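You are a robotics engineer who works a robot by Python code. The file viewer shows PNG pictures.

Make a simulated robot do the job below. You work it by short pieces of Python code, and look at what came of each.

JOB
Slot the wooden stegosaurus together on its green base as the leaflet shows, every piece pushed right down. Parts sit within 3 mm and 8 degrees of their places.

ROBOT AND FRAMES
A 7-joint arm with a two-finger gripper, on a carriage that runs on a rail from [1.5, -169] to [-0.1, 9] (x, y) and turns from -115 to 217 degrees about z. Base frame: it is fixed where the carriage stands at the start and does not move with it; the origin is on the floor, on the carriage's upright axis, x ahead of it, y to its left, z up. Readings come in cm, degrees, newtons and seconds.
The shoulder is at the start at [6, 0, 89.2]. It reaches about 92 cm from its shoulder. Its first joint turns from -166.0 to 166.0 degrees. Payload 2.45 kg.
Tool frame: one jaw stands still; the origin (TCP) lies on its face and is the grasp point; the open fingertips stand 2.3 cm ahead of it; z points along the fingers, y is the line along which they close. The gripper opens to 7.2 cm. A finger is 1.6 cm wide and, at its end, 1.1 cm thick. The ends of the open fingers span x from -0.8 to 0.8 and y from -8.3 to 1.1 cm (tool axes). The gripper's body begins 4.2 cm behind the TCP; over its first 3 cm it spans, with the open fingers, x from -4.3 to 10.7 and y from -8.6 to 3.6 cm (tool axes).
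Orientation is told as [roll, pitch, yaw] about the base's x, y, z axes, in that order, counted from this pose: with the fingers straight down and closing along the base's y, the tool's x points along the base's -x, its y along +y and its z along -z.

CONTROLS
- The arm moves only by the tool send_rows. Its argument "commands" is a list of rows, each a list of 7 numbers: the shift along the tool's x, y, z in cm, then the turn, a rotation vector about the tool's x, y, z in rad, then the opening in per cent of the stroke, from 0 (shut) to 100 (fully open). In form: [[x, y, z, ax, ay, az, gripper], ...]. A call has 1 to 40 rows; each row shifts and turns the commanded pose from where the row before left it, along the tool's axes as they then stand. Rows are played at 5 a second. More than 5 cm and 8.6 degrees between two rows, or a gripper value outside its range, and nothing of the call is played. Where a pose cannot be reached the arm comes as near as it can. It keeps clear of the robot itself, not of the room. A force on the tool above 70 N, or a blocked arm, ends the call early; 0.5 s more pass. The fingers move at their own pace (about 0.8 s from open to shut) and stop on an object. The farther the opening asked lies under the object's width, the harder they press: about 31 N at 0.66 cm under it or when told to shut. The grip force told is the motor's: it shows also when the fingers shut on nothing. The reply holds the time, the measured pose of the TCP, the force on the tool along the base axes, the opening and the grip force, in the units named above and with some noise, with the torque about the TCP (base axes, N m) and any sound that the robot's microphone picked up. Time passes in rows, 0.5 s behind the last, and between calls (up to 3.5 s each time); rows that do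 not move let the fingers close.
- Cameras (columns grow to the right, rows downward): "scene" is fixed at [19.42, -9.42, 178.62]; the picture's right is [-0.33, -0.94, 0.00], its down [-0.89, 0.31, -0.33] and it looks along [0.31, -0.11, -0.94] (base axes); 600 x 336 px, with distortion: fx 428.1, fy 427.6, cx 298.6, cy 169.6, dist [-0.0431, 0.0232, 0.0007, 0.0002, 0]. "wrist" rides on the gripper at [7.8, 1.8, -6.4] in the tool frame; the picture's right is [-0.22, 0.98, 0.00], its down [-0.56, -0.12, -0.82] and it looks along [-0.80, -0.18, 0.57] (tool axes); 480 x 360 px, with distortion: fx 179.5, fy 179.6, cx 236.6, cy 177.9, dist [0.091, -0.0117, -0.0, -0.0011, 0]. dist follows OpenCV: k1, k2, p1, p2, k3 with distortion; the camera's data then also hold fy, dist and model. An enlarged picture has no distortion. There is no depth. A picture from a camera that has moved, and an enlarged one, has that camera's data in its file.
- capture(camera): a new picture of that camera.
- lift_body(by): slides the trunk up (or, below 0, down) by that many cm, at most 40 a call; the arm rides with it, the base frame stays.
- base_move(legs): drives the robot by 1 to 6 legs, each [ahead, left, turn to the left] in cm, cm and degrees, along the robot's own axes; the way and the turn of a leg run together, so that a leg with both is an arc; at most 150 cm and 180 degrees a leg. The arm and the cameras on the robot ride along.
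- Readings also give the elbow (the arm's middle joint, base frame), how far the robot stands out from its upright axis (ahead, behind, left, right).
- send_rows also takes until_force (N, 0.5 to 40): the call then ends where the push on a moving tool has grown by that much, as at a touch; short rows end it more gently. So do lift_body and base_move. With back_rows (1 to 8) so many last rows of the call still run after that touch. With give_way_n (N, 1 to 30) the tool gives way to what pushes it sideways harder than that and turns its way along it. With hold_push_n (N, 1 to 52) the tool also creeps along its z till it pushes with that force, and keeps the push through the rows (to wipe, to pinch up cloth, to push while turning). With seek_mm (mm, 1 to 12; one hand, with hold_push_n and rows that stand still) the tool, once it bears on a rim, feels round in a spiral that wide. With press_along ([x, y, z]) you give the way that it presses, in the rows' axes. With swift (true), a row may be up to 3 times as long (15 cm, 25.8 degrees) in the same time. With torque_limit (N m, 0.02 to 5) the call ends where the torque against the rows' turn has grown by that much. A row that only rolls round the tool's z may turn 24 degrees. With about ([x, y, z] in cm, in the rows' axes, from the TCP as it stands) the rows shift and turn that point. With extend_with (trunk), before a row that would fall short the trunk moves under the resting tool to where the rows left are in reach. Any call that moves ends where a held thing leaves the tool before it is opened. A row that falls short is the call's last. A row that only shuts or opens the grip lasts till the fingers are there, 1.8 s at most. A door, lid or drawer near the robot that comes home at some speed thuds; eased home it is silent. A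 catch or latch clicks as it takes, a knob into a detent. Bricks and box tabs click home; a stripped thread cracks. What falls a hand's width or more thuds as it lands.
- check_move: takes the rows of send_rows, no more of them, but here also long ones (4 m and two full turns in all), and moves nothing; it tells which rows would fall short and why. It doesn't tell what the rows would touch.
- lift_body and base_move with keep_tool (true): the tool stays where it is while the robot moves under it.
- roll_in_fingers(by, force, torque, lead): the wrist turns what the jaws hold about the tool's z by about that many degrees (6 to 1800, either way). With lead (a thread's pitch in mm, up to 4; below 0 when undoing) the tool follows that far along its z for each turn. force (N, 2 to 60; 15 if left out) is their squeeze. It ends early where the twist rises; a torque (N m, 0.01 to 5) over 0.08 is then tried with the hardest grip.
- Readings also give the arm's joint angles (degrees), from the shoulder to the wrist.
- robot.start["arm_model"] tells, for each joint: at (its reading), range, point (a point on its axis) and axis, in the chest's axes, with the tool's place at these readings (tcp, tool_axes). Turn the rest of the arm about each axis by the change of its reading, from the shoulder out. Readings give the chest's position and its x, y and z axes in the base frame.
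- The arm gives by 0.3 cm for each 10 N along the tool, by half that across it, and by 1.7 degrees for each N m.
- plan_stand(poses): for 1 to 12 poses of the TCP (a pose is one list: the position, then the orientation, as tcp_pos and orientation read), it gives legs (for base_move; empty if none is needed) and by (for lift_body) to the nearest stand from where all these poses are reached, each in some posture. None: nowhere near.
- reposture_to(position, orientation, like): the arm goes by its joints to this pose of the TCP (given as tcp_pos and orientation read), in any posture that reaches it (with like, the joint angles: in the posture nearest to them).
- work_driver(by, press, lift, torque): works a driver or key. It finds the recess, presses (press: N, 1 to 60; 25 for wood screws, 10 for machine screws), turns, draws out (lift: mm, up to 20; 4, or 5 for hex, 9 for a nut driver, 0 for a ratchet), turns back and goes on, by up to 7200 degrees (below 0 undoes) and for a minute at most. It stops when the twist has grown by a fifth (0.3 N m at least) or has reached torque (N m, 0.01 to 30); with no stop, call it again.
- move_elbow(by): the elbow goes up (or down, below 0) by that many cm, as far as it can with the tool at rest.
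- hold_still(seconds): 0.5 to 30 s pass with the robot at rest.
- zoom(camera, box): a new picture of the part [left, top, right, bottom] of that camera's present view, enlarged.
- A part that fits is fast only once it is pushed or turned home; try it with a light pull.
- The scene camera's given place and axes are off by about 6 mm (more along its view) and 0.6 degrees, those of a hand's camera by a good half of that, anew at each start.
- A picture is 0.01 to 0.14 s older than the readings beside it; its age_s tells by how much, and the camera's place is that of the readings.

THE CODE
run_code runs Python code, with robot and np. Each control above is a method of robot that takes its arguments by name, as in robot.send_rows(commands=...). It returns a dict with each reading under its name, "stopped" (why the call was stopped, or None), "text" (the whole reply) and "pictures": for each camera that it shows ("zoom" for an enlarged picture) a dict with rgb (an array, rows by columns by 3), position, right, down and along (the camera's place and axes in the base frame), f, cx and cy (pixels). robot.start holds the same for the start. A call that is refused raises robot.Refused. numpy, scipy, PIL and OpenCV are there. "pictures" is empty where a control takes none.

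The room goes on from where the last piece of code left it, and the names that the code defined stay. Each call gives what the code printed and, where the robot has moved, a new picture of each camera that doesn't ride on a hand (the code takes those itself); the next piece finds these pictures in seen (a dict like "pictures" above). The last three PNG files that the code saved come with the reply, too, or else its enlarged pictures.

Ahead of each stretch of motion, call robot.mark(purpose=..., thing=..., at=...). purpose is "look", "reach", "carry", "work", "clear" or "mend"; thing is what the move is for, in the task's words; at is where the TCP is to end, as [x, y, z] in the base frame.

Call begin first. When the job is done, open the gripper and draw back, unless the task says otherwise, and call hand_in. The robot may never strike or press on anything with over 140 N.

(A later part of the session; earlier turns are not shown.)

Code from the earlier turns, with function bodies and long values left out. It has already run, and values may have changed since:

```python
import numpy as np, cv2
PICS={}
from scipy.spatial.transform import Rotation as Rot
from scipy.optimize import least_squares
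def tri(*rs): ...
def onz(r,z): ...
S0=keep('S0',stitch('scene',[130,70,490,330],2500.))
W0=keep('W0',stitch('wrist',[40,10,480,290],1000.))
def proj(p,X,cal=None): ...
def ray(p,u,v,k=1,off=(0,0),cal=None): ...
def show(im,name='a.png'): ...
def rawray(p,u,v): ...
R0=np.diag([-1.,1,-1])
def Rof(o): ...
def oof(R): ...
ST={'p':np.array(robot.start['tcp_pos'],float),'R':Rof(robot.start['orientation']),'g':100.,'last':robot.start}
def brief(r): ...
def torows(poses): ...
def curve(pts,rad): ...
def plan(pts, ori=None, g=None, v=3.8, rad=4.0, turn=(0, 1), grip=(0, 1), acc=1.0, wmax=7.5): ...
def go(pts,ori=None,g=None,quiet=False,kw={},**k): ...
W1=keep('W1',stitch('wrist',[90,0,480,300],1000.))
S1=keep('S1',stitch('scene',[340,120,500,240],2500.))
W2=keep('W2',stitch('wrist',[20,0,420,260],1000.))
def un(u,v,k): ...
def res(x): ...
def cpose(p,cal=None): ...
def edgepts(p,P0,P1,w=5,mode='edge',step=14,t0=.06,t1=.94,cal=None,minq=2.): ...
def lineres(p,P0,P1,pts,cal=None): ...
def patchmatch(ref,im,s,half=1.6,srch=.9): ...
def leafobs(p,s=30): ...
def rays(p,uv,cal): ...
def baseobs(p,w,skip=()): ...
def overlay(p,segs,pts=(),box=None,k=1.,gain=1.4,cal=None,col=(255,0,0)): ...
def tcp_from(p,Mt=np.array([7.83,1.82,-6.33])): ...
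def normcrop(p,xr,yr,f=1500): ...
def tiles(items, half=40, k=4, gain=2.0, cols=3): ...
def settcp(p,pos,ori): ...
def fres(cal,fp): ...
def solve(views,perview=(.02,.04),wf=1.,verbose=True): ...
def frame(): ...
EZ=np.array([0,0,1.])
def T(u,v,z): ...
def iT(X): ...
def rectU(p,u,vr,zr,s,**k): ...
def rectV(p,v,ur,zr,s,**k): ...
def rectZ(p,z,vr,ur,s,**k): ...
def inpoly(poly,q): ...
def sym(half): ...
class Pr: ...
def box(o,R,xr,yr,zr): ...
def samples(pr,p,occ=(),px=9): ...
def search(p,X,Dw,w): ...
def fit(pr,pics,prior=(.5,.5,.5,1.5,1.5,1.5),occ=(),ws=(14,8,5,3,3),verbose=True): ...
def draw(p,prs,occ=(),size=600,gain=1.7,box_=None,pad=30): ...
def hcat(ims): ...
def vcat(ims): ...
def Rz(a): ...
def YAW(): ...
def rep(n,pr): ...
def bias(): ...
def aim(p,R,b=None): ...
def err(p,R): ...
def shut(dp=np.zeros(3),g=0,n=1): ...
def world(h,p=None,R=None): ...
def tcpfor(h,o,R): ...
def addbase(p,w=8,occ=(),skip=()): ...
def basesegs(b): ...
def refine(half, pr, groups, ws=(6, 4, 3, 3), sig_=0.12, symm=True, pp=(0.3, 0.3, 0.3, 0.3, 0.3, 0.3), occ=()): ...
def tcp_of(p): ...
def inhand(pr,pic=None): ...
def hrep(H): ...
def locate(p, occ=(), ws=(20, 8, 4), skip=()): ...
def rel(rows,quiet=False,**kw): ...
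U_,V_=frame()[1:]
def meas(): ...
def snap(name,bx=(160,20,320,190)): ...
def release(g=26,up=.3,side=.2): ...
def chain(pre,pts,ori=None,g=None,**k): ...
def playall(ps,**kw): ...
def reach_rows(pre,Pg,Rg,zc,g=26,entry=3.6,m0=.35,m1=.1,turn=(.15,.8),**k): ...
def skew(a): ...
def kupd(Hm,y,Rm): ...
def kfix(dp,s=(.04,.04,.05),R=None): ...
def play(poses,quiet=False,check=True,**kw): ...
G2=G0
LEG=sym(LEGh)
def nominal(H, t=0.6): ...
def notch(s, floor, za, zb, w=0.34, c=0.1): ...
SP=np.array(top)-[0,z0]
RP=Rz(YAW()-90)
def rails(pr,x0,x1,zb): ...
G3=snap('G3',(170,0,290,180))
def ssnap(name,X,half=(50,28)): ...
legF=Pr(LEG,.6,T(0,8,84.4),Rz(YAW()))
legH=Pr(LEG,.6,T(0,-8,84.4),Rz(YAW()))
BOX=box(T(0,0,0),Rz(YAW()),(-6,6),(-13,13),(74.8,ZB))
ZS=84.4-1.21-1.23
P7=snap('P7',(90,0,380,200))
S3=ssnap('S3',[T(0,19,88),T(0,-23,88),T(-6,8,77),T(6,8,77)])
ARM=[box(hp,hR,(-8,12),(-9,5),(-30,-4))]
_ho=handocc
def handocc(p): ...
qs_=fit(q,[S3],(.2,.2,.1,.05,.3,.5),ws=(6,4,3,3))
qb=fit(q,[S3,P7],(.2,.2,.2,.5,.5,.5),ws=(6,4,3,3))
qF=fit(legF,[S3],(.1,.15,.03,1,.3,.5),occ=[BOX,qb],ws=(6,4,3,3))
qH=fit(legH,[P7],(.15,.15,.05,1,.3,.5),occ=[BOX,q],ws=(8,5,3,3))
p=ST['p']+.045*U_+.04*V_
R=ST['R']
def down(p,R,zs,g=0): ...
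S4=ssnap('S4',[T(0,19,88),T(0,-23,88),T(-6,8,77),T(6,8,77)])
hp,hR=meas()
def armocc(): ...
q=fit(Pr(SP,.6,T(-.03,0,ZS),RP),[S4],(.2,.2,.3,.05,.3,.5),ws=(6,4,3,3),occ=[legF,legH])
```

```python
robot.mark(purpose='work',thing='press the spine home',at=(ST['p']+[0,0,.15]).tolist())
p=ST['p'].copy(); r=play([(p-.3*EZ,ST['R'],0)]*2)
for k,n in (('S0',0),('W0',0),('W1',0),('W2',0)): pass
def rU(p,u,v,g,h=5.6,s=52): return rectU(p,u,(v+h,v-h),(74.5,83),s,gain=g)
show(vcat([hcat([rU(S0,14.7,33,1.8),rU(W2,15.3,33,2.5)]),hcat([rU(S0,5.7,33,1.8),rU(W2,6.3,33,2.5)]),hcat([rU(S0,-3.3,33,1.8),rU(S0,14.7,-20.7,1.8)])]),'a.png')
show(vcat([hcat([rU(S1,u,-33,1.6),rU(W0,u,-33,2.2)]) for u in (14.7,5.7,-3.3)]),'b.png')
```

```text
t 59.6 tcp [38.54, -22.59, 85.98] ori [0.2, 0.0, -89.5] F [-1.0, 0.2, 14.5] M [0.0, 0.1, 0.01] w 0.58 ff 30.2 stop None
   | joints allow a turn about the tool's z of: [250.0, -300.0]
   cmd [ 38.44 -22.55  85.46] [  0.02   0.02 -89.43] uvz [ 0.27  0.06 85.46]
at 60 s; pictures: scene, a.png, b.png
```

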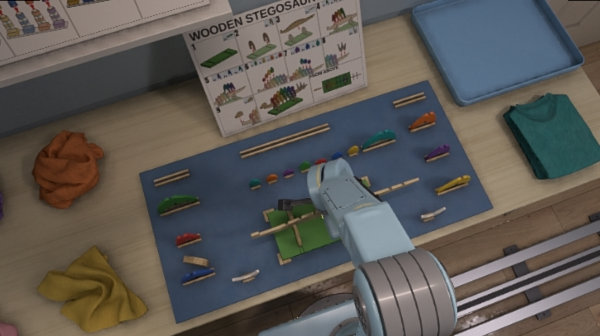

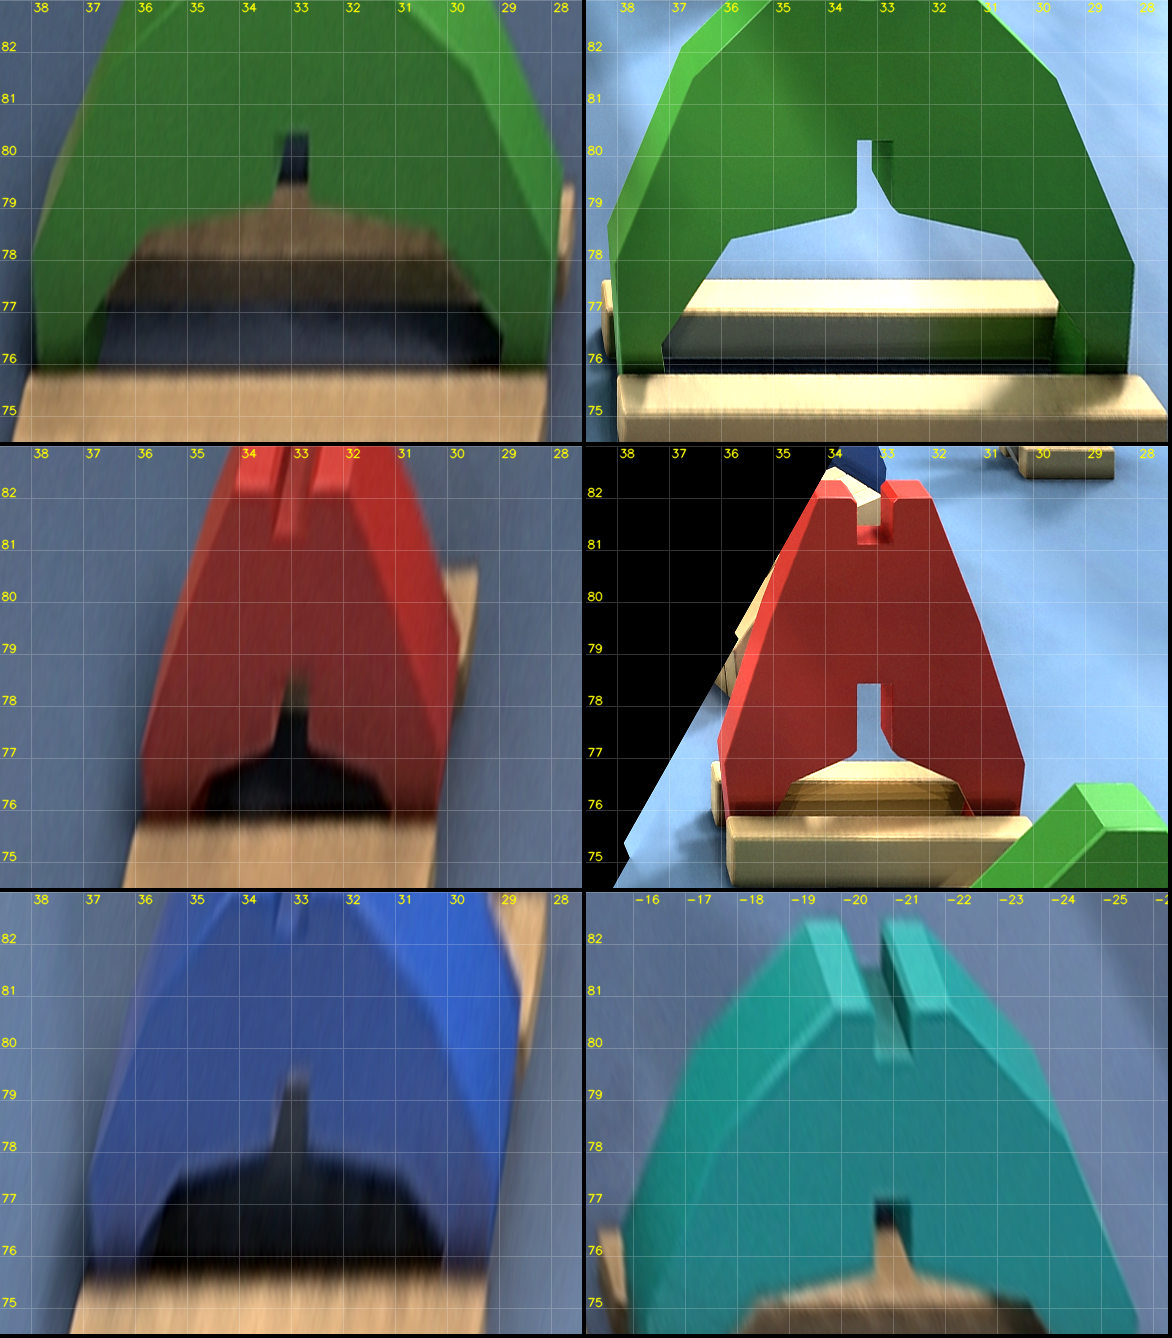

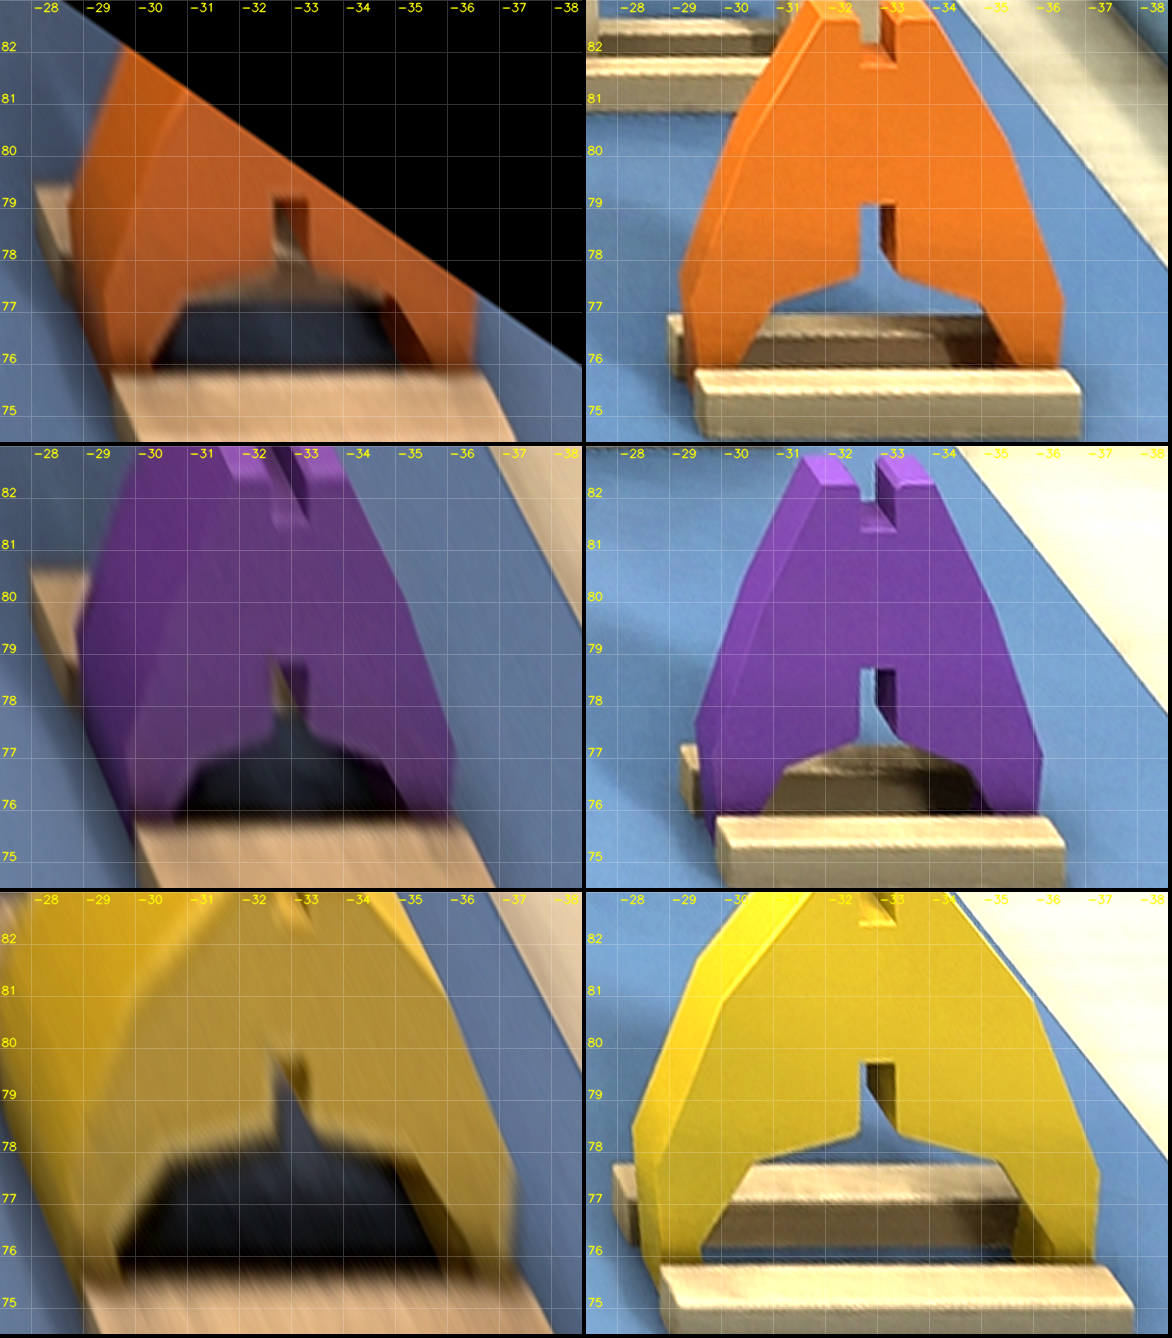

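```python
ZM=75.03
def ribh(W,h=None):
    h=3.4+(W-2.9)*.9 if h is None else h
    return [(.34,2.68),(.34,3.45),(.44,3.58),(1.1,3.58),(.7*W,1.2),(W,-.455*h),(W-.15,-h),(W-.95,-h),(W-.92,-.76*h),(.55*W,-1.9),(.44,-1.38),(.34,-1.26),(.34,0)]
RIB0={'red':(2.9,6,33),'orange':(3.6,15,-33),'yellow':(4.28,-3,-33),'green':(5.0,15,33),'teal':(4.62,13.6,-20.3),'blue':(3.92,-3,33),'purple':(3.2,6,-33)}
X=tri(ray(S0,*proj(S0,T(14.7,-20.7,80.75))),(cpose(S0)[0]*0+T(0,0,83.6),U_))
o,d=ray(S0,*proj(S0,T(14.7,-20.7,80.75))); tt=iT(onz((o,d),83.55)); print('teal',tt)
RIB0['teal']=(4.62,tt[0]+.3,tt[1])
RIB={};ims=[]
for n,(W,u,v) in RIB0.items():
    hh=ribh(W); h=-hh[6][1]; pr=Pr(sym(hh),.6,T(u+.02,v+.03*np.sign(v),ZM+h),RP)
    vs_=[S0]+([W0,W2] if v>0 else [S1,W0,W1]+([P7] if n=='teal' else []))
    oc=rails(pr,-W-.1,W+.1,-h)
    pr=fit(pr,vs_,(.15,.15,.08,.1,.1,.2),occ=oc,ws=(10,6,4,3,3)); rep(n,pr); RIB[n]=pr; pr.h=h; pr.W=W; pr.oc=oc
    ims.append(draw(S0,[pr],occ=oc,size=330))
show(vcat([hcat(ims[:4]),hcat(ims[4:]+[draw(P7,[RIB['teal']],size=330)])]))
```

```text
teal [ 13.74 -19.74  83.55]
 fit d [-0.02 -0.01 -0.  ] [-0.02  0.01 -0.09] sd [0.01 0.01 0.01] [0.08 0.06 0.14] [(46, 0.47), (172, 0.63)]
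red uvz [6.008, 33.051, 78.428] rpy [ -0.02   0.01 -90.09]
 fit d [ 0.02  0.02 -0.03] [0.01 0.04 0.05] sd [0.02 0.01 0.02] [0.09 0.09 0.15] [(56, 0.33), (23, 0.58), (54, 0.35), (53, 0.25)]
orange uvz [15.038, -33.048, 79.031] rpy [  0.01   0.04 -89.95]
 fit d [ 0.01 -0.01  0.02] [0.05 0.03 0.04] sd [0.01 0.01 0.02] [0.08 0.09 0.12] [(61, 0.1), (61, 0.18), (92, 0.22)]
yellow uvz [-2.988, -33.04, 79.69] rpy [  0.05   0.03 -89.96]
 fit d [-0.02 -0.01 -0.  ] [-0.08 -0.02  0.12] sd [0.   0.01 0.01] [0.06 0.05 0.06] [(82, 0.35), (51, 0.45), (302, 0.74)]
green uvz [15.015, 33.05, 80.316] rpy [ -0.08  -0.02 -89.88]
 fit d [0.2  0.01 0.01] [ 0.06  0.04 -0.51] sd [0.02 0.01 0.02] [0.08 0.09 0.1 ] [(65, 1.01), (65, 0.98), (18, 0.32), (63, 1.16), (88, 0.73)]
teal uvz [14.071, -19.963, 79.993] rpy [  0.06   0.04 -90.51]
 fit d [-0.03 -0.01 -0.05] [-0.01  0.02  0.02] sd [0.01 0.01 0.03] [0.09 0.09 0.17] [(57, 0.24), (13, 0.06)]
blue uvz [-2.987, 33.061, 79.299] rpy [ -0.01   0.02 -89.98]
 fit d [ 0.01  0.   -0.03] [0.03 0.04 0.1 ] sd [0.01 0.01 0.02] [0.09 0.09 0.15] [(51, 0.26), (52, 0.29), (59, 0.37), (52, 0.14)]
purple uvz [6.024, -33.04, 78.671] rpy [  0.03   0.04 -89.9 ]
at 60 s; pictures: a.png
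```

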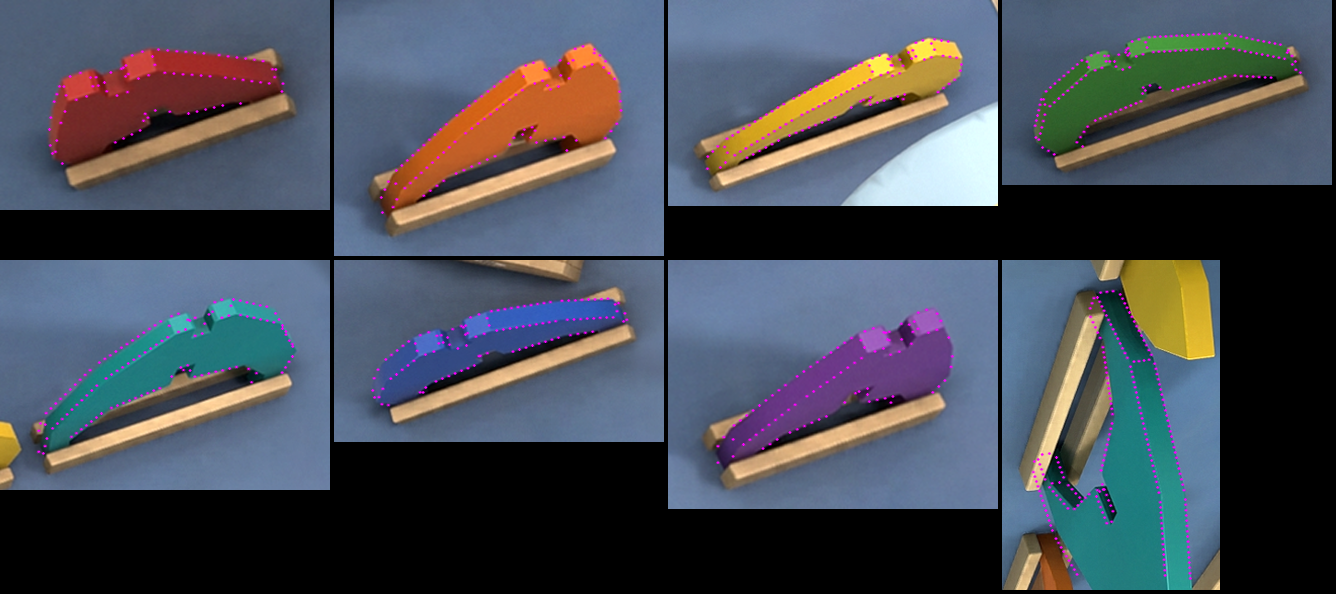

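```python
P7['position']=P7['position']+np.array([-.08,-.04,.04])
for n,vs_ in (('green',[S0,W0,W2]),('red',[S0,W2]),('yellow',[S0,S1,W0]),('orange',[S0,S1,W0,W1]),('purple',[S0,S1,W0,W1]),('teal',[S0,S1,W0,W1,P7])):
    pr=RIB[n]; W=pr.W
    if n=='teal': W=4.55; pr=Pr(pr.poly,.6,T(14.02,-20.03,ZM+3.4+1.65*.9),RP); pr.oc=rails(pr,-4.7,4.7,-4.88)
    h,qq=refine(ribh(W),pr,[vs_],ws=(7,5,3,3),sig_=.05,pp=(.1,.1,.06,.1,.1,.15),occ=pr.oc); rep(n,qq[0])
    z=qq[0]; z.W=h[5][0]; z.h=z.o[2]-ZM; z.oc=pr.oc; z.half=h; RIB[n]=z
ZS=81.93; spine=Pr(SP,.6,T(-.02,.03,ZS),RP)
Rg=Rof([0,0,-90+YAW()]); pr=RIB['red']; Pg=pr.w([0,.3,4.4]); print(iT(Pg))
robot.mark(purpose='clear',thing='spine',at=(ST['p']+[0,0,.45]).tolist())
r=play(release(up=.45),quiet=True)
robot.mark(purpose='reach',thing='red rib',at=Pg.tolist())
r=play(reach_rows([],Pg,Rg,92,entry=3,m0=.4,m1=.12,g=24))
G5=snap('G5',(170,20,290,170)); q=fit(pr,[G5],(.1,.3,.1,.5,.05,.3),occ=pr.oc); rep('red',q); hrep(inhand(q)); show(draw(G5,[q],occ=pr.oc,size=700,pad=60))
```

```text
[(124, 0.26), (77, 0.31), (420, 0.41)]
[[0.35, 2.67], [0.34, 3.45], [0.44, 3.58], [1.1, 3.57], [3.48, 1.17], [4.99, -2.42], [4.79, -5.3], [3.99, -5.29], [4.09, -3.95], [2.75, -1.89], [0.44, -1.39], [0.34, -1.3], [0.35, 0.0]]
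green uvz [15.028, 33.063, 80.339] rpy [ -0.06   0.05 -89.78]
[(67, 0.25), (271, 0.25)]
[[0.35, 2.67], [0.34, 3.46], [0.44, 3.57], [1.09, 3.57], [2.01, 1.2], [2.89, -1.55], [2.69, -3.39], [1.94, -3.4], [1.96, -2.6], [1.59, -1.89], [0.44, -1.39], [0.34, -1.29], [0.34, 0.0]]
red uvz [6.021, 33.061, 78.449] rpy [ -0.01   0.03 -89.96]
[(94, 0.12), (94, 0.18), (134, 0.2)]
[[0.34, 2.67], [0.33, 3.46], [0.43, 3.58], [1.1, 3.58], [2.99, 1.21], [4.28, -2.12], [4.1, -4.64], [3.3, -4.65], [3.38, -3.52], [2.37, -1.9], [0.44, -1.39], [0.34, -1.27], [0.34, 0.0]]
yellow uvz [-2.989, -33.035, 79.689] rpy [  0.07   0.08 -89.93]
[(80, 0.26), (34, 0.53), (78, 0.3), (75, 0.22)]
[[0.35, 2.67], [0.34, 3.46], [0.41, 3.58], [1.1, 3.59], [2.51, 1.19], [3.59, -1.82], [3.43, -4.02], [2.63, -4.04], [2.69, -3.06], [1.99, -1.91], [0.44, -1.39], [0.34, -1.26], [0.34, 0.0]]
orange uvz [15.038, -33.046, 79.029] rpy [  0.02   0.07 -89.95]
[(70, 0.21), (72, 0.29), (83, 0.19), (76, 0.1)]
[[0.35, 2.68], [0.34, 3.46], [0.4, 3.57], [1.1, 3.59], [2.22, 1.19], [3.2, -1.68], [3.01, -3.66], [2.22, -3.69], [2.28, -2.8], [1.77, -1.89], [0.44, -1.37], [0.34, -1.26], [0.34, 0.0]]
purple uvz [6.025, -33.035, 78.663] rpy [  0.04   0.06 -89.9 ]
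[(99, 0.49), (99, 0.4), (27, 0.17), (111, 0.79), (155, 0.55)]
[[0.35, 2.67], [0.36, 3.46], [0.41, 3.57], [1.08, 3.57], [3.21, 1.2], [4.58, -2.23], [4.4, -4.9], [3.6, -4.89], [3.68, -3.69], [2.52, -1.87], [0.44, -1.37], [0.34, -1.27], [0.34, 0.0]]
teal uvz [14.069, -20.029, 79.912] rpy [  0.12   0.02 -90.04]
[ 6.32 33.06 82.85]
t 64.7 tcp [44.41, 10.49, 82.93] ori [0.2, 0.2, -89.6] F [0.2, 0.1, -0.6] M [-0.01, 0.0, 0.01] w 1.79 ff 0.2 stop None
   | joints allow a turn about the tool's z of: [180.0, -320.0]
   cmd [44.37 10.49 82.88] [  0.03   0.03 -89.57] uvz [ 6.45 33.06 82.88]
 fit d [ 0.13  0.   -0.15] [0.03 0.02 0.06] sd [0.02 0.01 0.02] [0.06 0.05 0.11] [(169, 0.5)]
red uvz [6.025, 32.928, 78.297] rpy [  0.02   0.05 -89.9 ]
  in hand [-0.15 -0.44  4.58] [-0.18 -0.15  0.14]
at 65 s; pictures: scene, a.png
```

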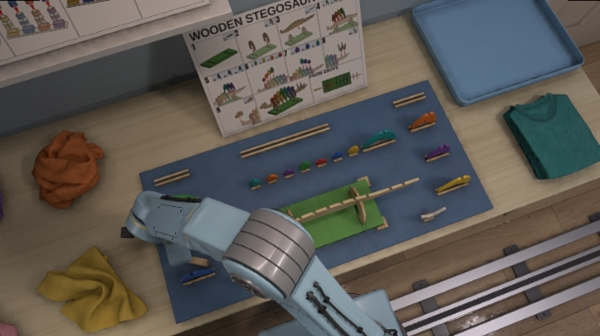

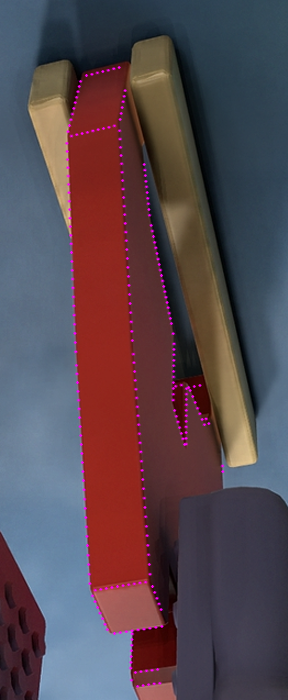

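```python
def witht(pr,t):
    z=Pr(pr.poly,t,pr.o,pr.R); return z
for t in (.6,.59,.58,.57):
    print('t',t)
    q=fit(witht(pr,t),[G5],(.2,.3,.2,.5,.05,.3),occ=pr.oc,ws=(8,5,3,3))
    q=fit(Pr(LEG,t,T(23.04,33.02,83.78),RP),[PICS['G0']],(.2,.3,.2,.5,.05,.3),ws=(8,5,3,3))
    q=fit(Pr(SP,t,T(23.036,2.52,75.03),RP),[G3],(.2,.3,.2,.5,.05,.3),ws=(8,5,3,3),occ=rails(Pr(SP,t,T(23.036,2.52,75.03),RP),-12.2,12.2,0))
show(draw(G5,[witht(pr,.58)],occ=pr.oc,size=900,pad=40))
```

```text
t 0.6
 fit d [ 0.16 -0.   -0.18] [0.11 0.03 0.24] sd [0.02 0.01 0.02] [0.06 0.05 0.12] [(168, 0.8)]
 fit d [ 0.13  0.03 -0.06] [-0.18 -0.01  0.17] sd [0.01 0.   0.01] [0.03 0.05 0.05] [(258, 0.34)]
 fit d [ 0.07  0.04 -0.06] [ 0.48 -0.01  0.15] sd [0.01 0.01 0.01] [0.14 0.05 0.06] [(155, 0.63)]
t 0.59
 fit d [ 0.13  0.01 -0.16] [0.13 0.03 0.22] sd [0.02 0.01 0.02] [0.06 0.05 0.1 ] [(170, 0.53)]
 fit d [ 0.07  0.04 -0.01] [-0.06 -0.01  0.11] sd [0.01 0.   0.01] [0.03 0.05 0.05] [(253, 0.33)]
 fit d [0.04 0.06 0.05] [ 0.16 -0.    0.13] sd [0.01 0.01 0.01] [0.14 0.05 0.06] [(172, 0.64)]
t 0.58
 fit d [ 0.07  0.02 -0.1 ] [0.14 0.02 0.13] sd [0.02 0.01 0.02] [0.05 0.05 0.1 ] [(168, 0.32)]
 fit d [ 0.09  0.03 -0.03] [0.06 0.03 0.29] sd [0.01 0.01 0.01] [0.03 0.05 0.05] [(246, 0.61)]
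 fit d [0.01 0.05 0.1 ] [-0.04  0.01  0.03] sd [0.01 0.01 0.01] [0.13 0.05 0.06] [(183, 0.55)]
t 0.57
 fit d [ 0.05  0.03 -0.07] [0.16 0.   0.14] sd [0.01 0.01 0.02] [0.05 0.05 0.1 ] [(168, 0.15)]
 fit d [ 0.08  0.03 -0.03] [0.08 0.01 0.32] sd [0.01 0.   0.01] [0.03 0.05 0.05] [(247, 0.51)]
 fit d [-0.01  0.04  0.12] [-0.23 -0.01 -0.06] sd [0.01 0.01 0.01] [0.12 0.05 0.06] [(178, 0.45)]
at 65 s; pictures: a.png
```

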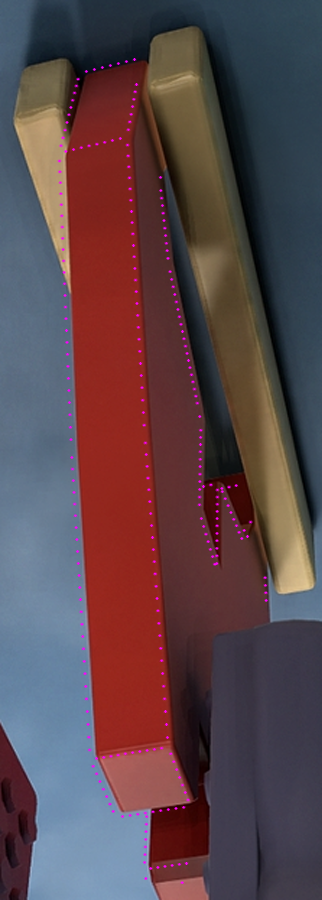

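```python
def _moved(s,x):
    z=Pr(s.poly,s.t+(x[6] if len(x)>6 else 0),s.o+s.R@x[:3],s.R@Rot.from_rotvec(x[3:6]).as_matrix()); return z
Pr.moved=_moved
def fit(pr,pics,prior=(.5,.5,.5,1.5,1.5,1.5),occ=(),ws=(14,8,5,3,3),verbose=True,st=.03):
    sg=np.r_[prior[:3],np.radians(prior[3:]),st]; x=np.zeros(7)
    for w in ws:
        cur=pr.moved(x); ob=[]
        for p in pics:
            A,D=samples(cur,p,occ)
            if not len(A): continue
            k=min(1,p['f']/np.linalg.norm(cur.o-cpose(p)[0])/60)
            ok,q,n=search(p,cur.w(A),D@cur.R.T,max(2.5,w*k)); ob.append((p,A[ok]/[1,cur.t,1],q[ok],n[ok]))
        if not ob: print(' nothing seen'); return pr
        def raw(x):
            c=pr.moved(x); return [((proj(p,c.w(A*[1,c.t,1]))-q)*n).sum(1) for p,A,q,n in ob]
        def res(x):
            r=np.concatenate(raw(x))/max(.7,w/4); return np.r_[np.sign(r)*np.sqrt(2*np.log1p(r*r/2))*.5,x/sg]
        s=least_squares(res,x,x_scale=sg); x=s.x
    sd=np.sqrt(np.diag(np.linalg.inv(s.jac.T@s.jac)))
    if verbose: print(' fit d',np.round(x[:3],3),np.degrees(x[3:6]),'t %.3f'%(pr.t+x[6]),'sd',np.round(sd[:3],3),[(len(r),round(float(np.median(abs(r))),2)) for r in raw(x) if len(r)])
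    return pr.moved(x)
q=fit(pr,[G5],(.15,.3,.1,.5,.05,.3),occ=pr.oc); hrep(inhand(q))
fit(Pr(LEG,.6,T(23.04,33.02,83.78),RP),[PICS['G0']],(.15,.3,.1,.5,.05,.3)); fit(Pr(LEG,.6,T(23.05,-33.05,83.78),RP),[G2],(.15,.3,.1,.5,.05,.3))
fit(Pr(SP,.6,T(23.036,2.52,75.03),RP),[G3],(.15,.3,.1,.5,.05,.3),occ=rails(Pr(SP,.6,T(23.036,2.52,75.03),RP),-12.2,12.2,0))
kfix(pr.o-q.o,(.05,.04,.05))
h=inhand(q); gap=-(h.o[1]+q.t/2); print('gap',gap)
Hq=inhand(q); 
r=shut(-(gap)*Rg[:,1],0,3)
show(draw(G5,[q],occ=pr.oc,size=500,pad=40))
```

```text
fit d [ 0.05  0.03 -0.07] [0.15 0.   0.14] t 0.572 sd [0.02 0.01 0.02] [(168, 0.16)]
  in hand [-0.07 -0.42  4.5 ] [-0.06 -0.16  0.21]
 fit d [ 0.08  0.03 -0.02] [0.1  0.01 0.31] t 0.568 sd [0.01 0.01 0.01] [(244, 0.54)]
 fit d [-0.01  0.11  0.07] [0.16 0.02 0.05] t 0.571 sd [0.01 0.01 0.01] [(246, 0.47)]
 fit d [0.03 0.04 0.08] [ 0.02  0.02 -0.04] t 0.576 sd [0.01 0.01 0.01] [(204, 0.41)]
  fix [-0.01  0.01  0.04] [ 0.04 -0.    0.01]
gap 0.12131829841021263
t 65.8 tcp [44.36, 10.31, 82.82] ori [0.0, 0.1, -89.5] F [-1.2, -0.5, -0.5] M [0.0, 0.05, 0.03] w 0.59 ff 30.2 stop None
   | mean force: [-0.98, -0.17, -0.22]
   | joints allow a turn about the tool's z of: [180.0, -320.0]
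   cmd [44.24 10.5  82.91] [  0.03   0.07 -89.57] uvz [ 6.32 33.07 82.91]
at 66 s; pictures: scene, a.png
```

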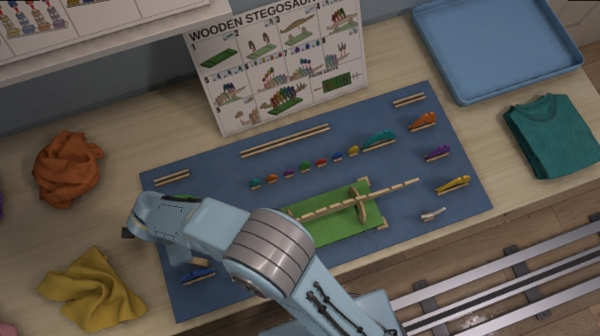

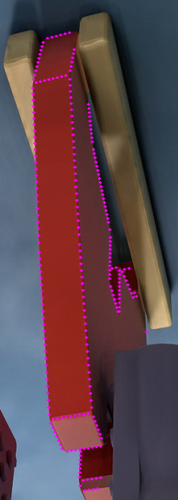

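```python
TH=.573
S5=ssnap('S5',[T(0,12,88),T(0,-23,88),T(-6,-8,77),T(6,-8,77)])
legF=Pr(LEG,TH,T(-.05,8.01,84.4),Rz(YAW())); legH=Pr(LEG,TH,T(0,-8,84.4),Rz(YAW()))
spine=fit(witht(spine,TH),[S5],(.2,.2,.05,1,.05,.5),ws=(6,4,3,3),occ=[legF,legH],st=.005); rep('spine',spine)
legH=fit(legH,[S5],(.1,.15,.03,1,.3,.5),occ=[BOX,spine],ws=(6,4,3,3),st=.005); rep('legH',legH)
show(draw(S5,[spine,legH],occ=[BOX],size=1000),'b.png')
NOTCH={'red':(9.6,2.57),'orange':(6.4,3.58),'yellow':(3.2,4.17),'green':(0,4.37),'teal':(-3.2,4.17),'blue':(-6.4,3.58),'purple':(-9.6,2.57)}
def seat(n):
    s_,f=NOTCH[n]; yaw=Rot.from_matrix(spine.R).as_euler('xyz',degrees=True)[2]+90
    return spine.w([-s_,0,f]),Rz(yaw)
H=Pr(pr.poly,TH,[(Hq.o[0]+inhand(pr).o[0])/2,-.29,(Hq.o[2]+inhand(pr).o[2])/2],R0); hrep(H)
so,sR=seat('red'); pt,Rt=tcpfor(H,so,sR); print(iT(pt))
def carry(pt,Rt,zc,hover,turn=(.25,.8),via=[],**k):
    p0=ST['p'].copy()
    return go([[p0[0],p0[1],zc]]+via+[[pt[0],pt[1],zc],pt+hover*EZ],oof(Rt),0,turn=turn,rad=k.pop('rad',3.),acc=.7,**k)
robot.mark(purpose='carry',thing='red rib',at=pt.tolist())
r=carry(pt,Rt,96,2.9)
P8=snap('P8',(120,10,340,190))
q=fit(world(H),[P8],(.1,.1,.15,1,.3,.5),occ=[spine],st=.003); rep('rib',q); hrep(inhand(q))
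sp=fit(spine,[P8],(.15,.1,.1,.3,.1,.2),occ=[q,legF],st=.003); rep('spine',sp); print('notch',iT(sp.w([-9.6,0,2.57])),'rib',iT(q.o))
d=locate(P8,[q,sp,legF])
show(draw(P8,[q,sp],occ=[legF],size=1000,box_=[0,0,3000,3000]))
```

```text
fit d [0.04 0.04 0.03] [-0.12 -0.02  0.05] t 0.576 sd [0.01 0.01 0.05] [(246, 0.16)]
spine uvz [0.016, -0.005, 81.955] rpy [ -0.12  -0.02 -89.95]
 fit d [0.01 0.02 0.  ] [ 0.09 -0.04  0.08] t 0.574 sd [0.03 0.01 0.03] [(52, 0.15)]
legH uvz [0.005, -7.983, 84.4] rpy [ 0.09 -0.04  0.08]
  in hand [-0.05 -0.29  4.5 ] [0. 0. 0.]
[-0.04  9.89 89.02]
t 71.7 tcp [38.1, -12.84, 91.89] ori [0.0, 0.1, 0.5] F [0.3, 0.7, 0.7] M [0.02, -0.03, -0.02] w 0.59 ff 30.3 stop None
   | joints allow a turn about the tool's z of: [170.0, -220.0]
   cmd [ 38.06 -12.74  91.92] [-0.    0.01  0.48] uvz [-0.03  9.88 91.92]
 fit d [-0.06  0.05  0.09] [-0.14  0.1  -0.13] t 0.577 sd [0.02 0.01 0.03] [(178, 0.33)]
rib uvz [-0.053, 9.643, 87.515] rpy [-0.14  0.2  -0.07]
  in hand [ 0.01 -0.24  4.41] [-0.14  0.1  -0.13]
 fit d [-0.04 -0.09  0.07] [ 0.29 -0.02  0.14] t 0.580 sd [0.   0.01 0.01] [(342, 0.39)]
spine uvz [-0.078, 0.03, 82.021] rpy [  0.18  -0.04 -89.81]
notch [-0.12  9.63 84.58] rib [-0.05  9.64 87.52]
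 true-reading [-0.    0.01  0.03] [ 0.   -0.01 -0.02] {'left': (22, 0.1), 'mid': (28, 0.1)}
at 72 s; pictures: scene, b.png, a.png
```

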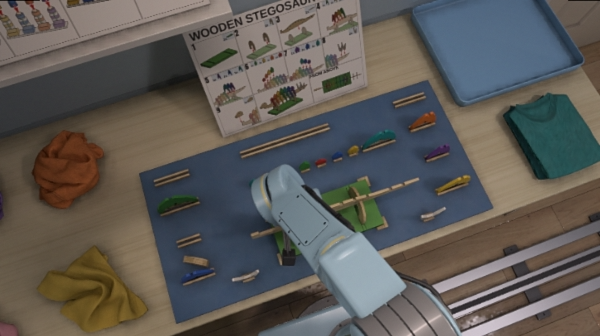

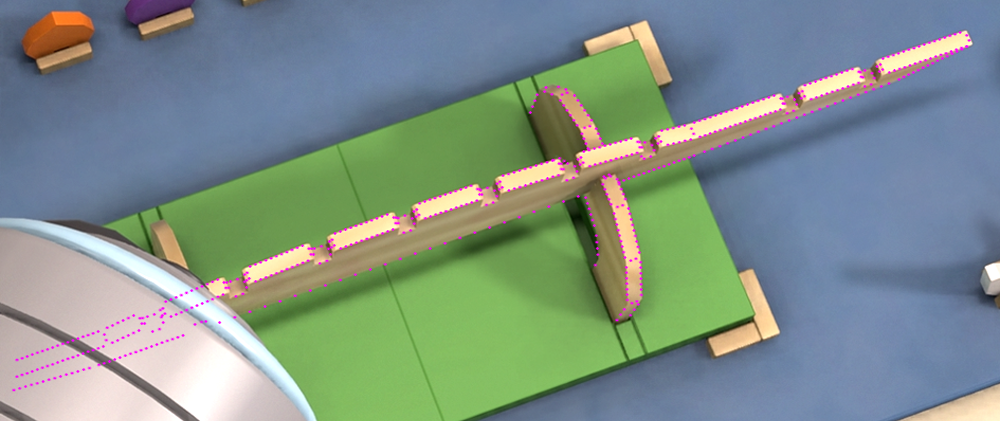

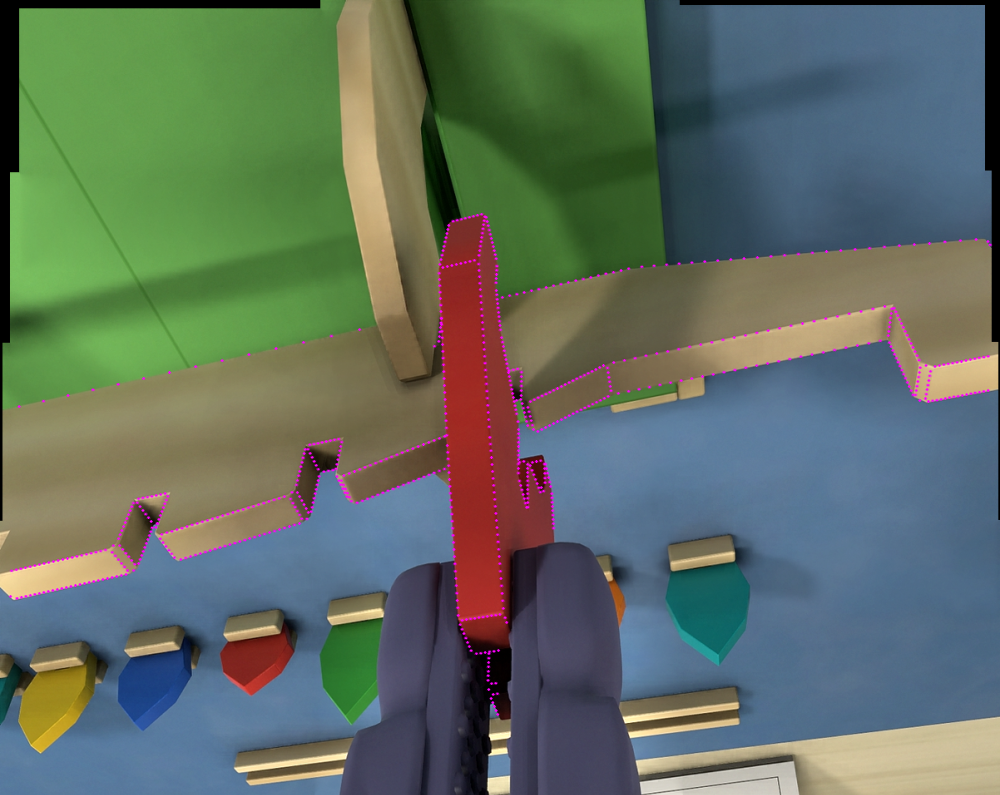

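```python
def insert(dxy,depth,press=.42,R=None,guard=20):
    p=ST['p']+np.array([dxy[0],dxy[1],0]); R=ST['R'] if R is None else R
    n=int(np.ceil(depth/.42)); zs=list(np.linspace(0,depth,n+1)[1:]); zs[0]*=.6
    zs+=[depth+press*.55,depth+press,depth+press]
    z0=ST['p'][2]; r=play(down(p,R,zs),until_force=guard,check=False)
    F=r['ft_force'][2]; print('  expected travel %.2f, by force %.2f, by reading %.2f'%(depth,z0-ST['p'][2]-F*.03,z0-r['tcp_pos'][2])); return r
r=insert(-.05*U_,2.94)
P9=snap('P9',(150,30,310,170))
q2=fit(Pr(pr.poly,TH,so,sR),[P9],(.1,.1,.3,1,.5,.5),occ=[spine],st=.003); sp=fit(spine,[P9],(.15,.1,.4,.3,.1,.2),occ=[q2,legF],st=.003)
print('notch',iT(sp.w([-9.6,0,2.57])),'rib',iT(q2.o)); show(draw(P9,[q2,sp],occ=[legF],size=700,box_=[0,0,3000,3000]))
```

```text
t 74.0 tcp [38.1, -12.68, 88.93] ori [0.1, -0.1, 0.6] F [0.0, 0.3, 11.3] M [-0.08, -0.02, -0.01] w 0.59 ff 30.8 stop None
   | joints allow a turn about the tool's z of: [170.0, -220.0]
   cmd [ 38.01 -12.74  88.56] [-0.    0.01  0.48] uvz [-0.08  9.88 88.56]
  expected travel 2.94, by force 3.02, by reading 2.99
 fit d [-0.23  0.1   0.  ] [-0.07  0.39 -0.25] t 0.574 sd [0.03 0.01 0.05] [(154, 0.27)]
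 fit d [-0.01  0.06 -0.04] [-0.11 -0.05  0.1 ] t 0.576 sd [0.02 0.03 0.03] [(49, 0.9)]
notch [ 0.06  9.6  84.47] rib [-0.21  9.7  84.52]
at 74 s; pictures: scene, a.png
```

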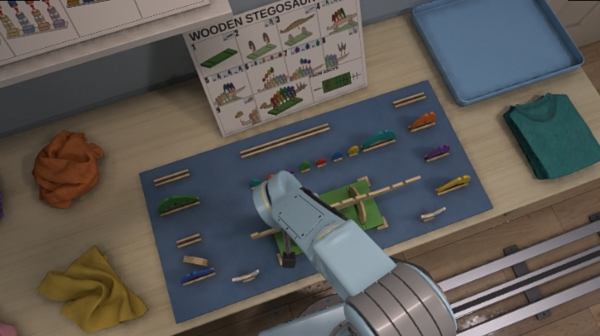

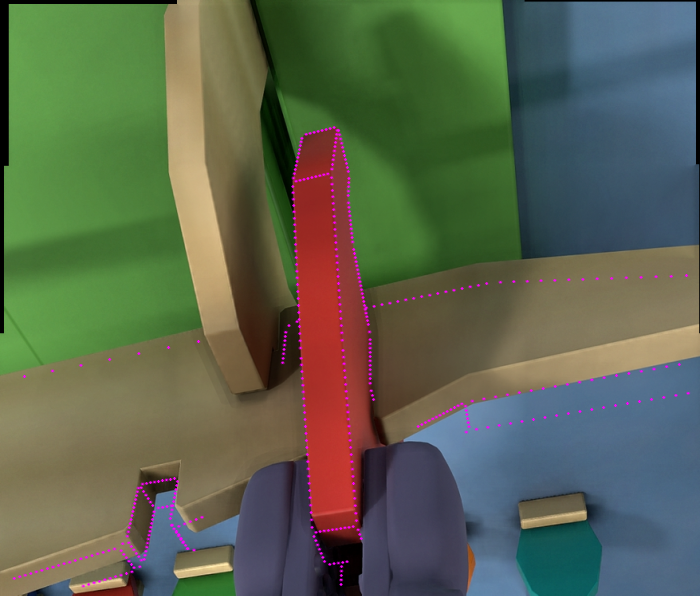

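```python
P9['position']=P9['position']+[0,0,.34]; P9['tcp']=(P9['tcp'][0]+[0,0,.34],P9['tcp'][1])
q2=fit(Pr(pr.poly,TH,so,sR),[P9],(.1,.1,.3,1,.5,.5),occ=[spine],st=.003); sp=fit(spine,[P9],(.15,.1,.4,.3,2,.2),occ=[q2,legF],st=.003,ws=(25,14,8,5,3,3)); rep('spine',sp)
print('notch',iT(sp.w([-9.6,0,2.57])),'rib',iT(q2.o)); show(draw(P9,[q2,sp],occ=[legF],size=600,box_=[0,0,3000,3000]))
S6=ssnap('S6',[T(0,-3,88),T(0,-23,88),T(-6,-8,77),T(6,-8,77)])
print(iT(sp.w([8,0,0])))
show(hcat([rectU(x,-.3,(-3,-24),(80,90),30) for x in (S5,S6)]),'b.png')
```

```text
fit d [-0.09  0.06 -0.03] [ 0.09 -0.    0.22] t 0.575 sd [0.03 0.01 0.05] [(147, 0.3)]
 fit d [ 0.09 -0.07  0.43] [ 0.52 -2.91  0.12] t 0.580 sd [0.01 0.03 0.03] [(180, 0.46)]
spine uvz [-0.05, -0.093, 82.385] rpy [  0.4   -2.93 -89.84]
notch [-0.09  9.63 84.46] rib [-0.08  9.65 84.49]
[-0.03 -8.08 82.79]
at 74 s; pictures: a.png, b.png
```

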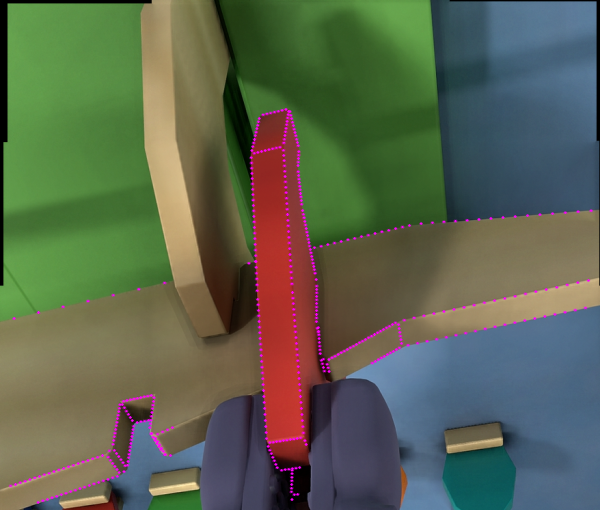

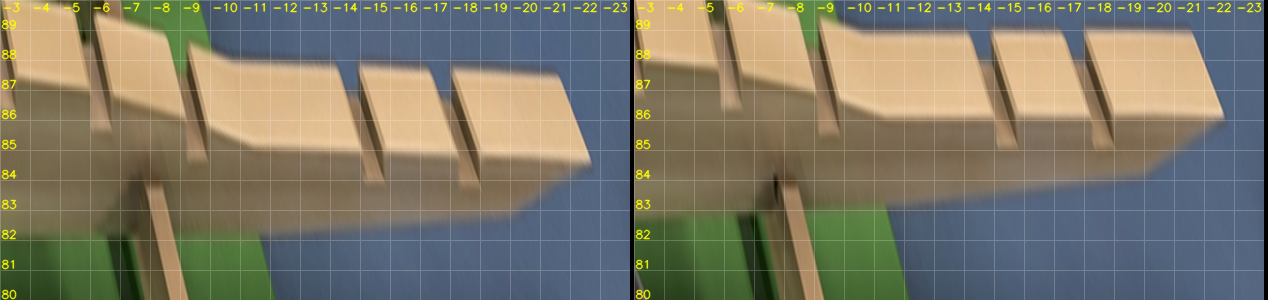

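```python
p=ST['p'].copy(); R=ST['R']
r=play([(p+z*EZ,R,0) for z in (.15,.27,.35,.41,.45,.45)])
S6=ssnap('S6',[T(0,-3,88),T(0,-23,88),T(-6,-8,77),T(6,-8,77)])
show(hcat([rectU(x,-.3,(-3,-24),(80,90),30) for x in (S5,S6)]),'b.png')
```

```text
t 75.2 tcp [38.01, -12.8, 88.94] ori [0.1, 0.0, 0.5] F [-0.1, 0.9, 1.8] M [0.0, -0.05, 0.01] w 0.59 ff 30.8 stop None
   | joints allow a turn about the tool's z of: [170.0, -220.0]
   cmd [ 38.01 -12.74  89.01] [-0.    0.01  0.48] uvz [-0.08  9.88 89.01]
at 75 s; pictures: scene, b.png
```

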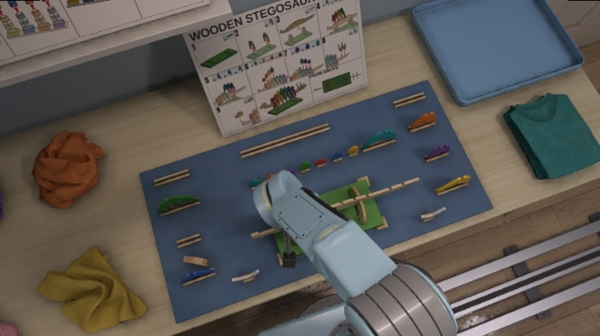

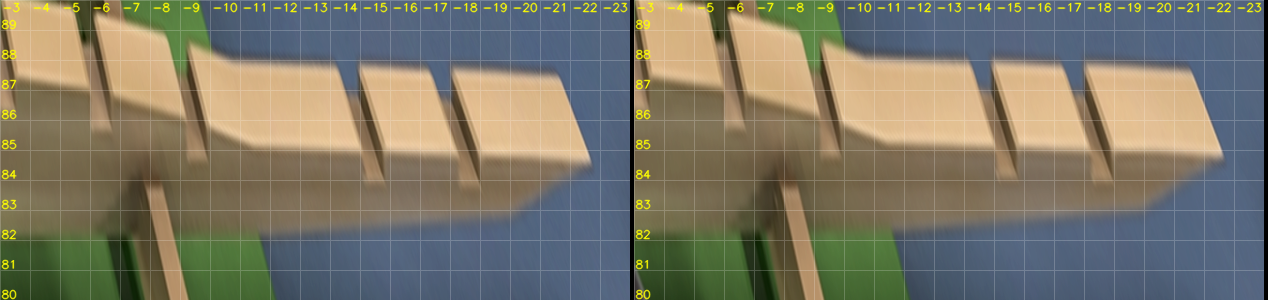

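```python
PLACED={}
def rib_at(n):
    so,sR=seat(n); return Pr(RIB[n].poly,TH,so,sR)
def letgo(thing,up,g=16,side=.15):
    robot.mark(purpose='clear',thing=thing,at=(ST['p']+[0,0,up]).tolist())
    p=ST['p']+up*EZ; R=ST['R']
    rows=([(p,R,0)] if up>.02 else [])+[(p,R,g),(p+side*R[:,1],R,g)]
    return play(rows,quiet=True)
def pick(name,pr,zg,zc,g=24,bx=(170,20,290,170),entry=3,Rg=None,turn=(.15,.8),grip=(.2,.6),pre=None,xg=0):
    Rg=Rof([0,0,-90+YAW()]) if Rg is None else Rg
    Pg=pr.w([xg,0,zg])+.3*Rg[:,1]
    robot.mark(purpose='reach',thing=name,at=Pg.tolist())
    r=play(reach_rows([],Pg,Rg,zc,entry=entry,m0=.4,m1=.12,g=g,turn=turn,grip=grip))
    assert r['stopped'] is None and np.linalg.norm(r['ft_force'])<3
    G=snap('G_'+name,bx); q=fit(witht(pr,TH),[G],(.15,.3,.1,.5,.05,.3),occ=getattr(pr,'oc',()),st=.004); Hq=inhand(q); hrep(Hq)
    show(draw(G,[q],occ=getattr(pr,'oc',()),size=420,pad=40),'g.png')
    dd=pr.o-q.o; assert np.linalg.norm(dd)<.3,dd
    kfix(dd,(.05,.05,.06)); Hd=inhand(pr)
    gap=-(Hq.o[1]+.29); r=shut(-gap*Rg[:,1],0,3); assert .5<r['gripper_width']<.7
    Rh=np.round(Hq.R); return Pr(pr.poly,TH,[(Hq.o[0]+Hd.o[0])/2,-.27,(Hq.o[2]+Hd.o[2])/2],Rh)
def ribhover(n,H,zc,**k):
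    global spine
    so,sR=seat(n); pt,Rt=tcpfor(H,so,sR)
    robot.mark(purpose='carry',thing=n+' rib',at=pt.tolist())
    r=carry(pt,Rt,zc,2.9,**k); assert r['stopped'] is None
    P=snap('P_'+n,(120,10,340,190)); others=[legF,legH]+list(PLACED.values())
    q=fit(world(H),[P],(.1,.1,.2,1,.3,.5),occ=[spine]+others,st=.003); hrep(inhand(q))
    sp=fit(spine,[P],(.15,.1,.1,.3,.1,.2),occ=[q]+others,st=.003); rep('spine',sp)
    s_,f=NOTCH[n]; N=sp.w([-s_,0,f]); print('notch',iT(N),'rib',iT(q.o),'notch-rib',np.round(iT(N)-iT(q.o),3),'dead reckoning',np.round(iT(so)-iT(world(H).o),3))
    show(draw(P,[q,sp],occ=others,size=800,box_=[0,0,3000,3000])); return q,N
letgo('red rib',0); PLACED['red']=rib_at('red')
H=pick('orange rib',RIB['orange'],4.4,93)
q,N=ribhover('orange',H,97.3)
```

```text
t 81.4 tcp [53.73, -55.65, 83.35] ori [-0.2, 0.0, -89.5] F [0.0, 0.0, -0.2] M [0.0, -0.05, 0.01] w 1.67 ff 0.0 stop None
   | joints allow a turn about the tool's z of: [230.0, -230.0]
   cmd [ 53.87 -55.56  83.42] [ -0.02   0.   -89.57] uvz [ 15.45 -33.05  83.42]
 fit d [-0.09  0.12  0.03] [ 0.03 -0.    0.2 ] t 0.578 sd [0.01 0.01 0.02] [(187, 0.2)]
  in hand [ 0.1  -0.28  4.36] [0.24 0.06 0.18]
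  fix [-0.03 -0.02 -0.01] [ 0.01  0.   -0.03]
t 82.8 tcp [53.73, -55.64, 83.36] ori [-0.2, 0.0, -89.5] F [-0.3, -0.6, 0.2] M [-0.01, 0.01, -0.02] w 0.62 ff 30.9 stop None
   | mean force: [-0.13, 0.09, 0.27]
   | joints allow a turn about the tool's z of: [230.0, -230.0]
   cmd [ 53.85 -55.57  83.41] [ -0.02   0.01 -89.6 ] uvz [ 15.43 -33.07  83.41]
t 88.9 tcp [38.26, -15.93, 92.63] ori [-0.2, 0.2, 0.2] F [0.0, -0.8, 0.3] M [0.02, 0.0, 0.01] w 0.62 ff 30.0 stop None
   | joints allow a turn about the tool's z of: [180.0, -160.0]
   cmd [ 38.2  -15.95  92.8 ] [-0.01  0.01  0.47] uvz [ 0.09  6.67 92.8 ]
 fit d [-0.1   0.07 -0.04] [0.04 0.15 0.12] t 0.573 sd [0.02 0.01 0.03] [(195, 0.34)]
  in hand [ 0.17 -0.2   4.42] [0.04 0.15 0.12]
 fit d [ 0.04 -0.08  0.1 ] [0.21 0.   0.15] t 0.580 sd [0.01 0.01 0.01] [(328, 0.41)]
spine uvz [-0.06, -0.047, 82.058] rpy [  0.1   -0.01 -89.81]
notch [-0.09  6.35 85.64] rib [-0.1   6.46 88.39] notch-rib [ 0.01 -0.1  -2.75] dead reckoning [ 0.01  0.01 -2.89]
at 89 s; pictures: scene, g.png, a.png
```

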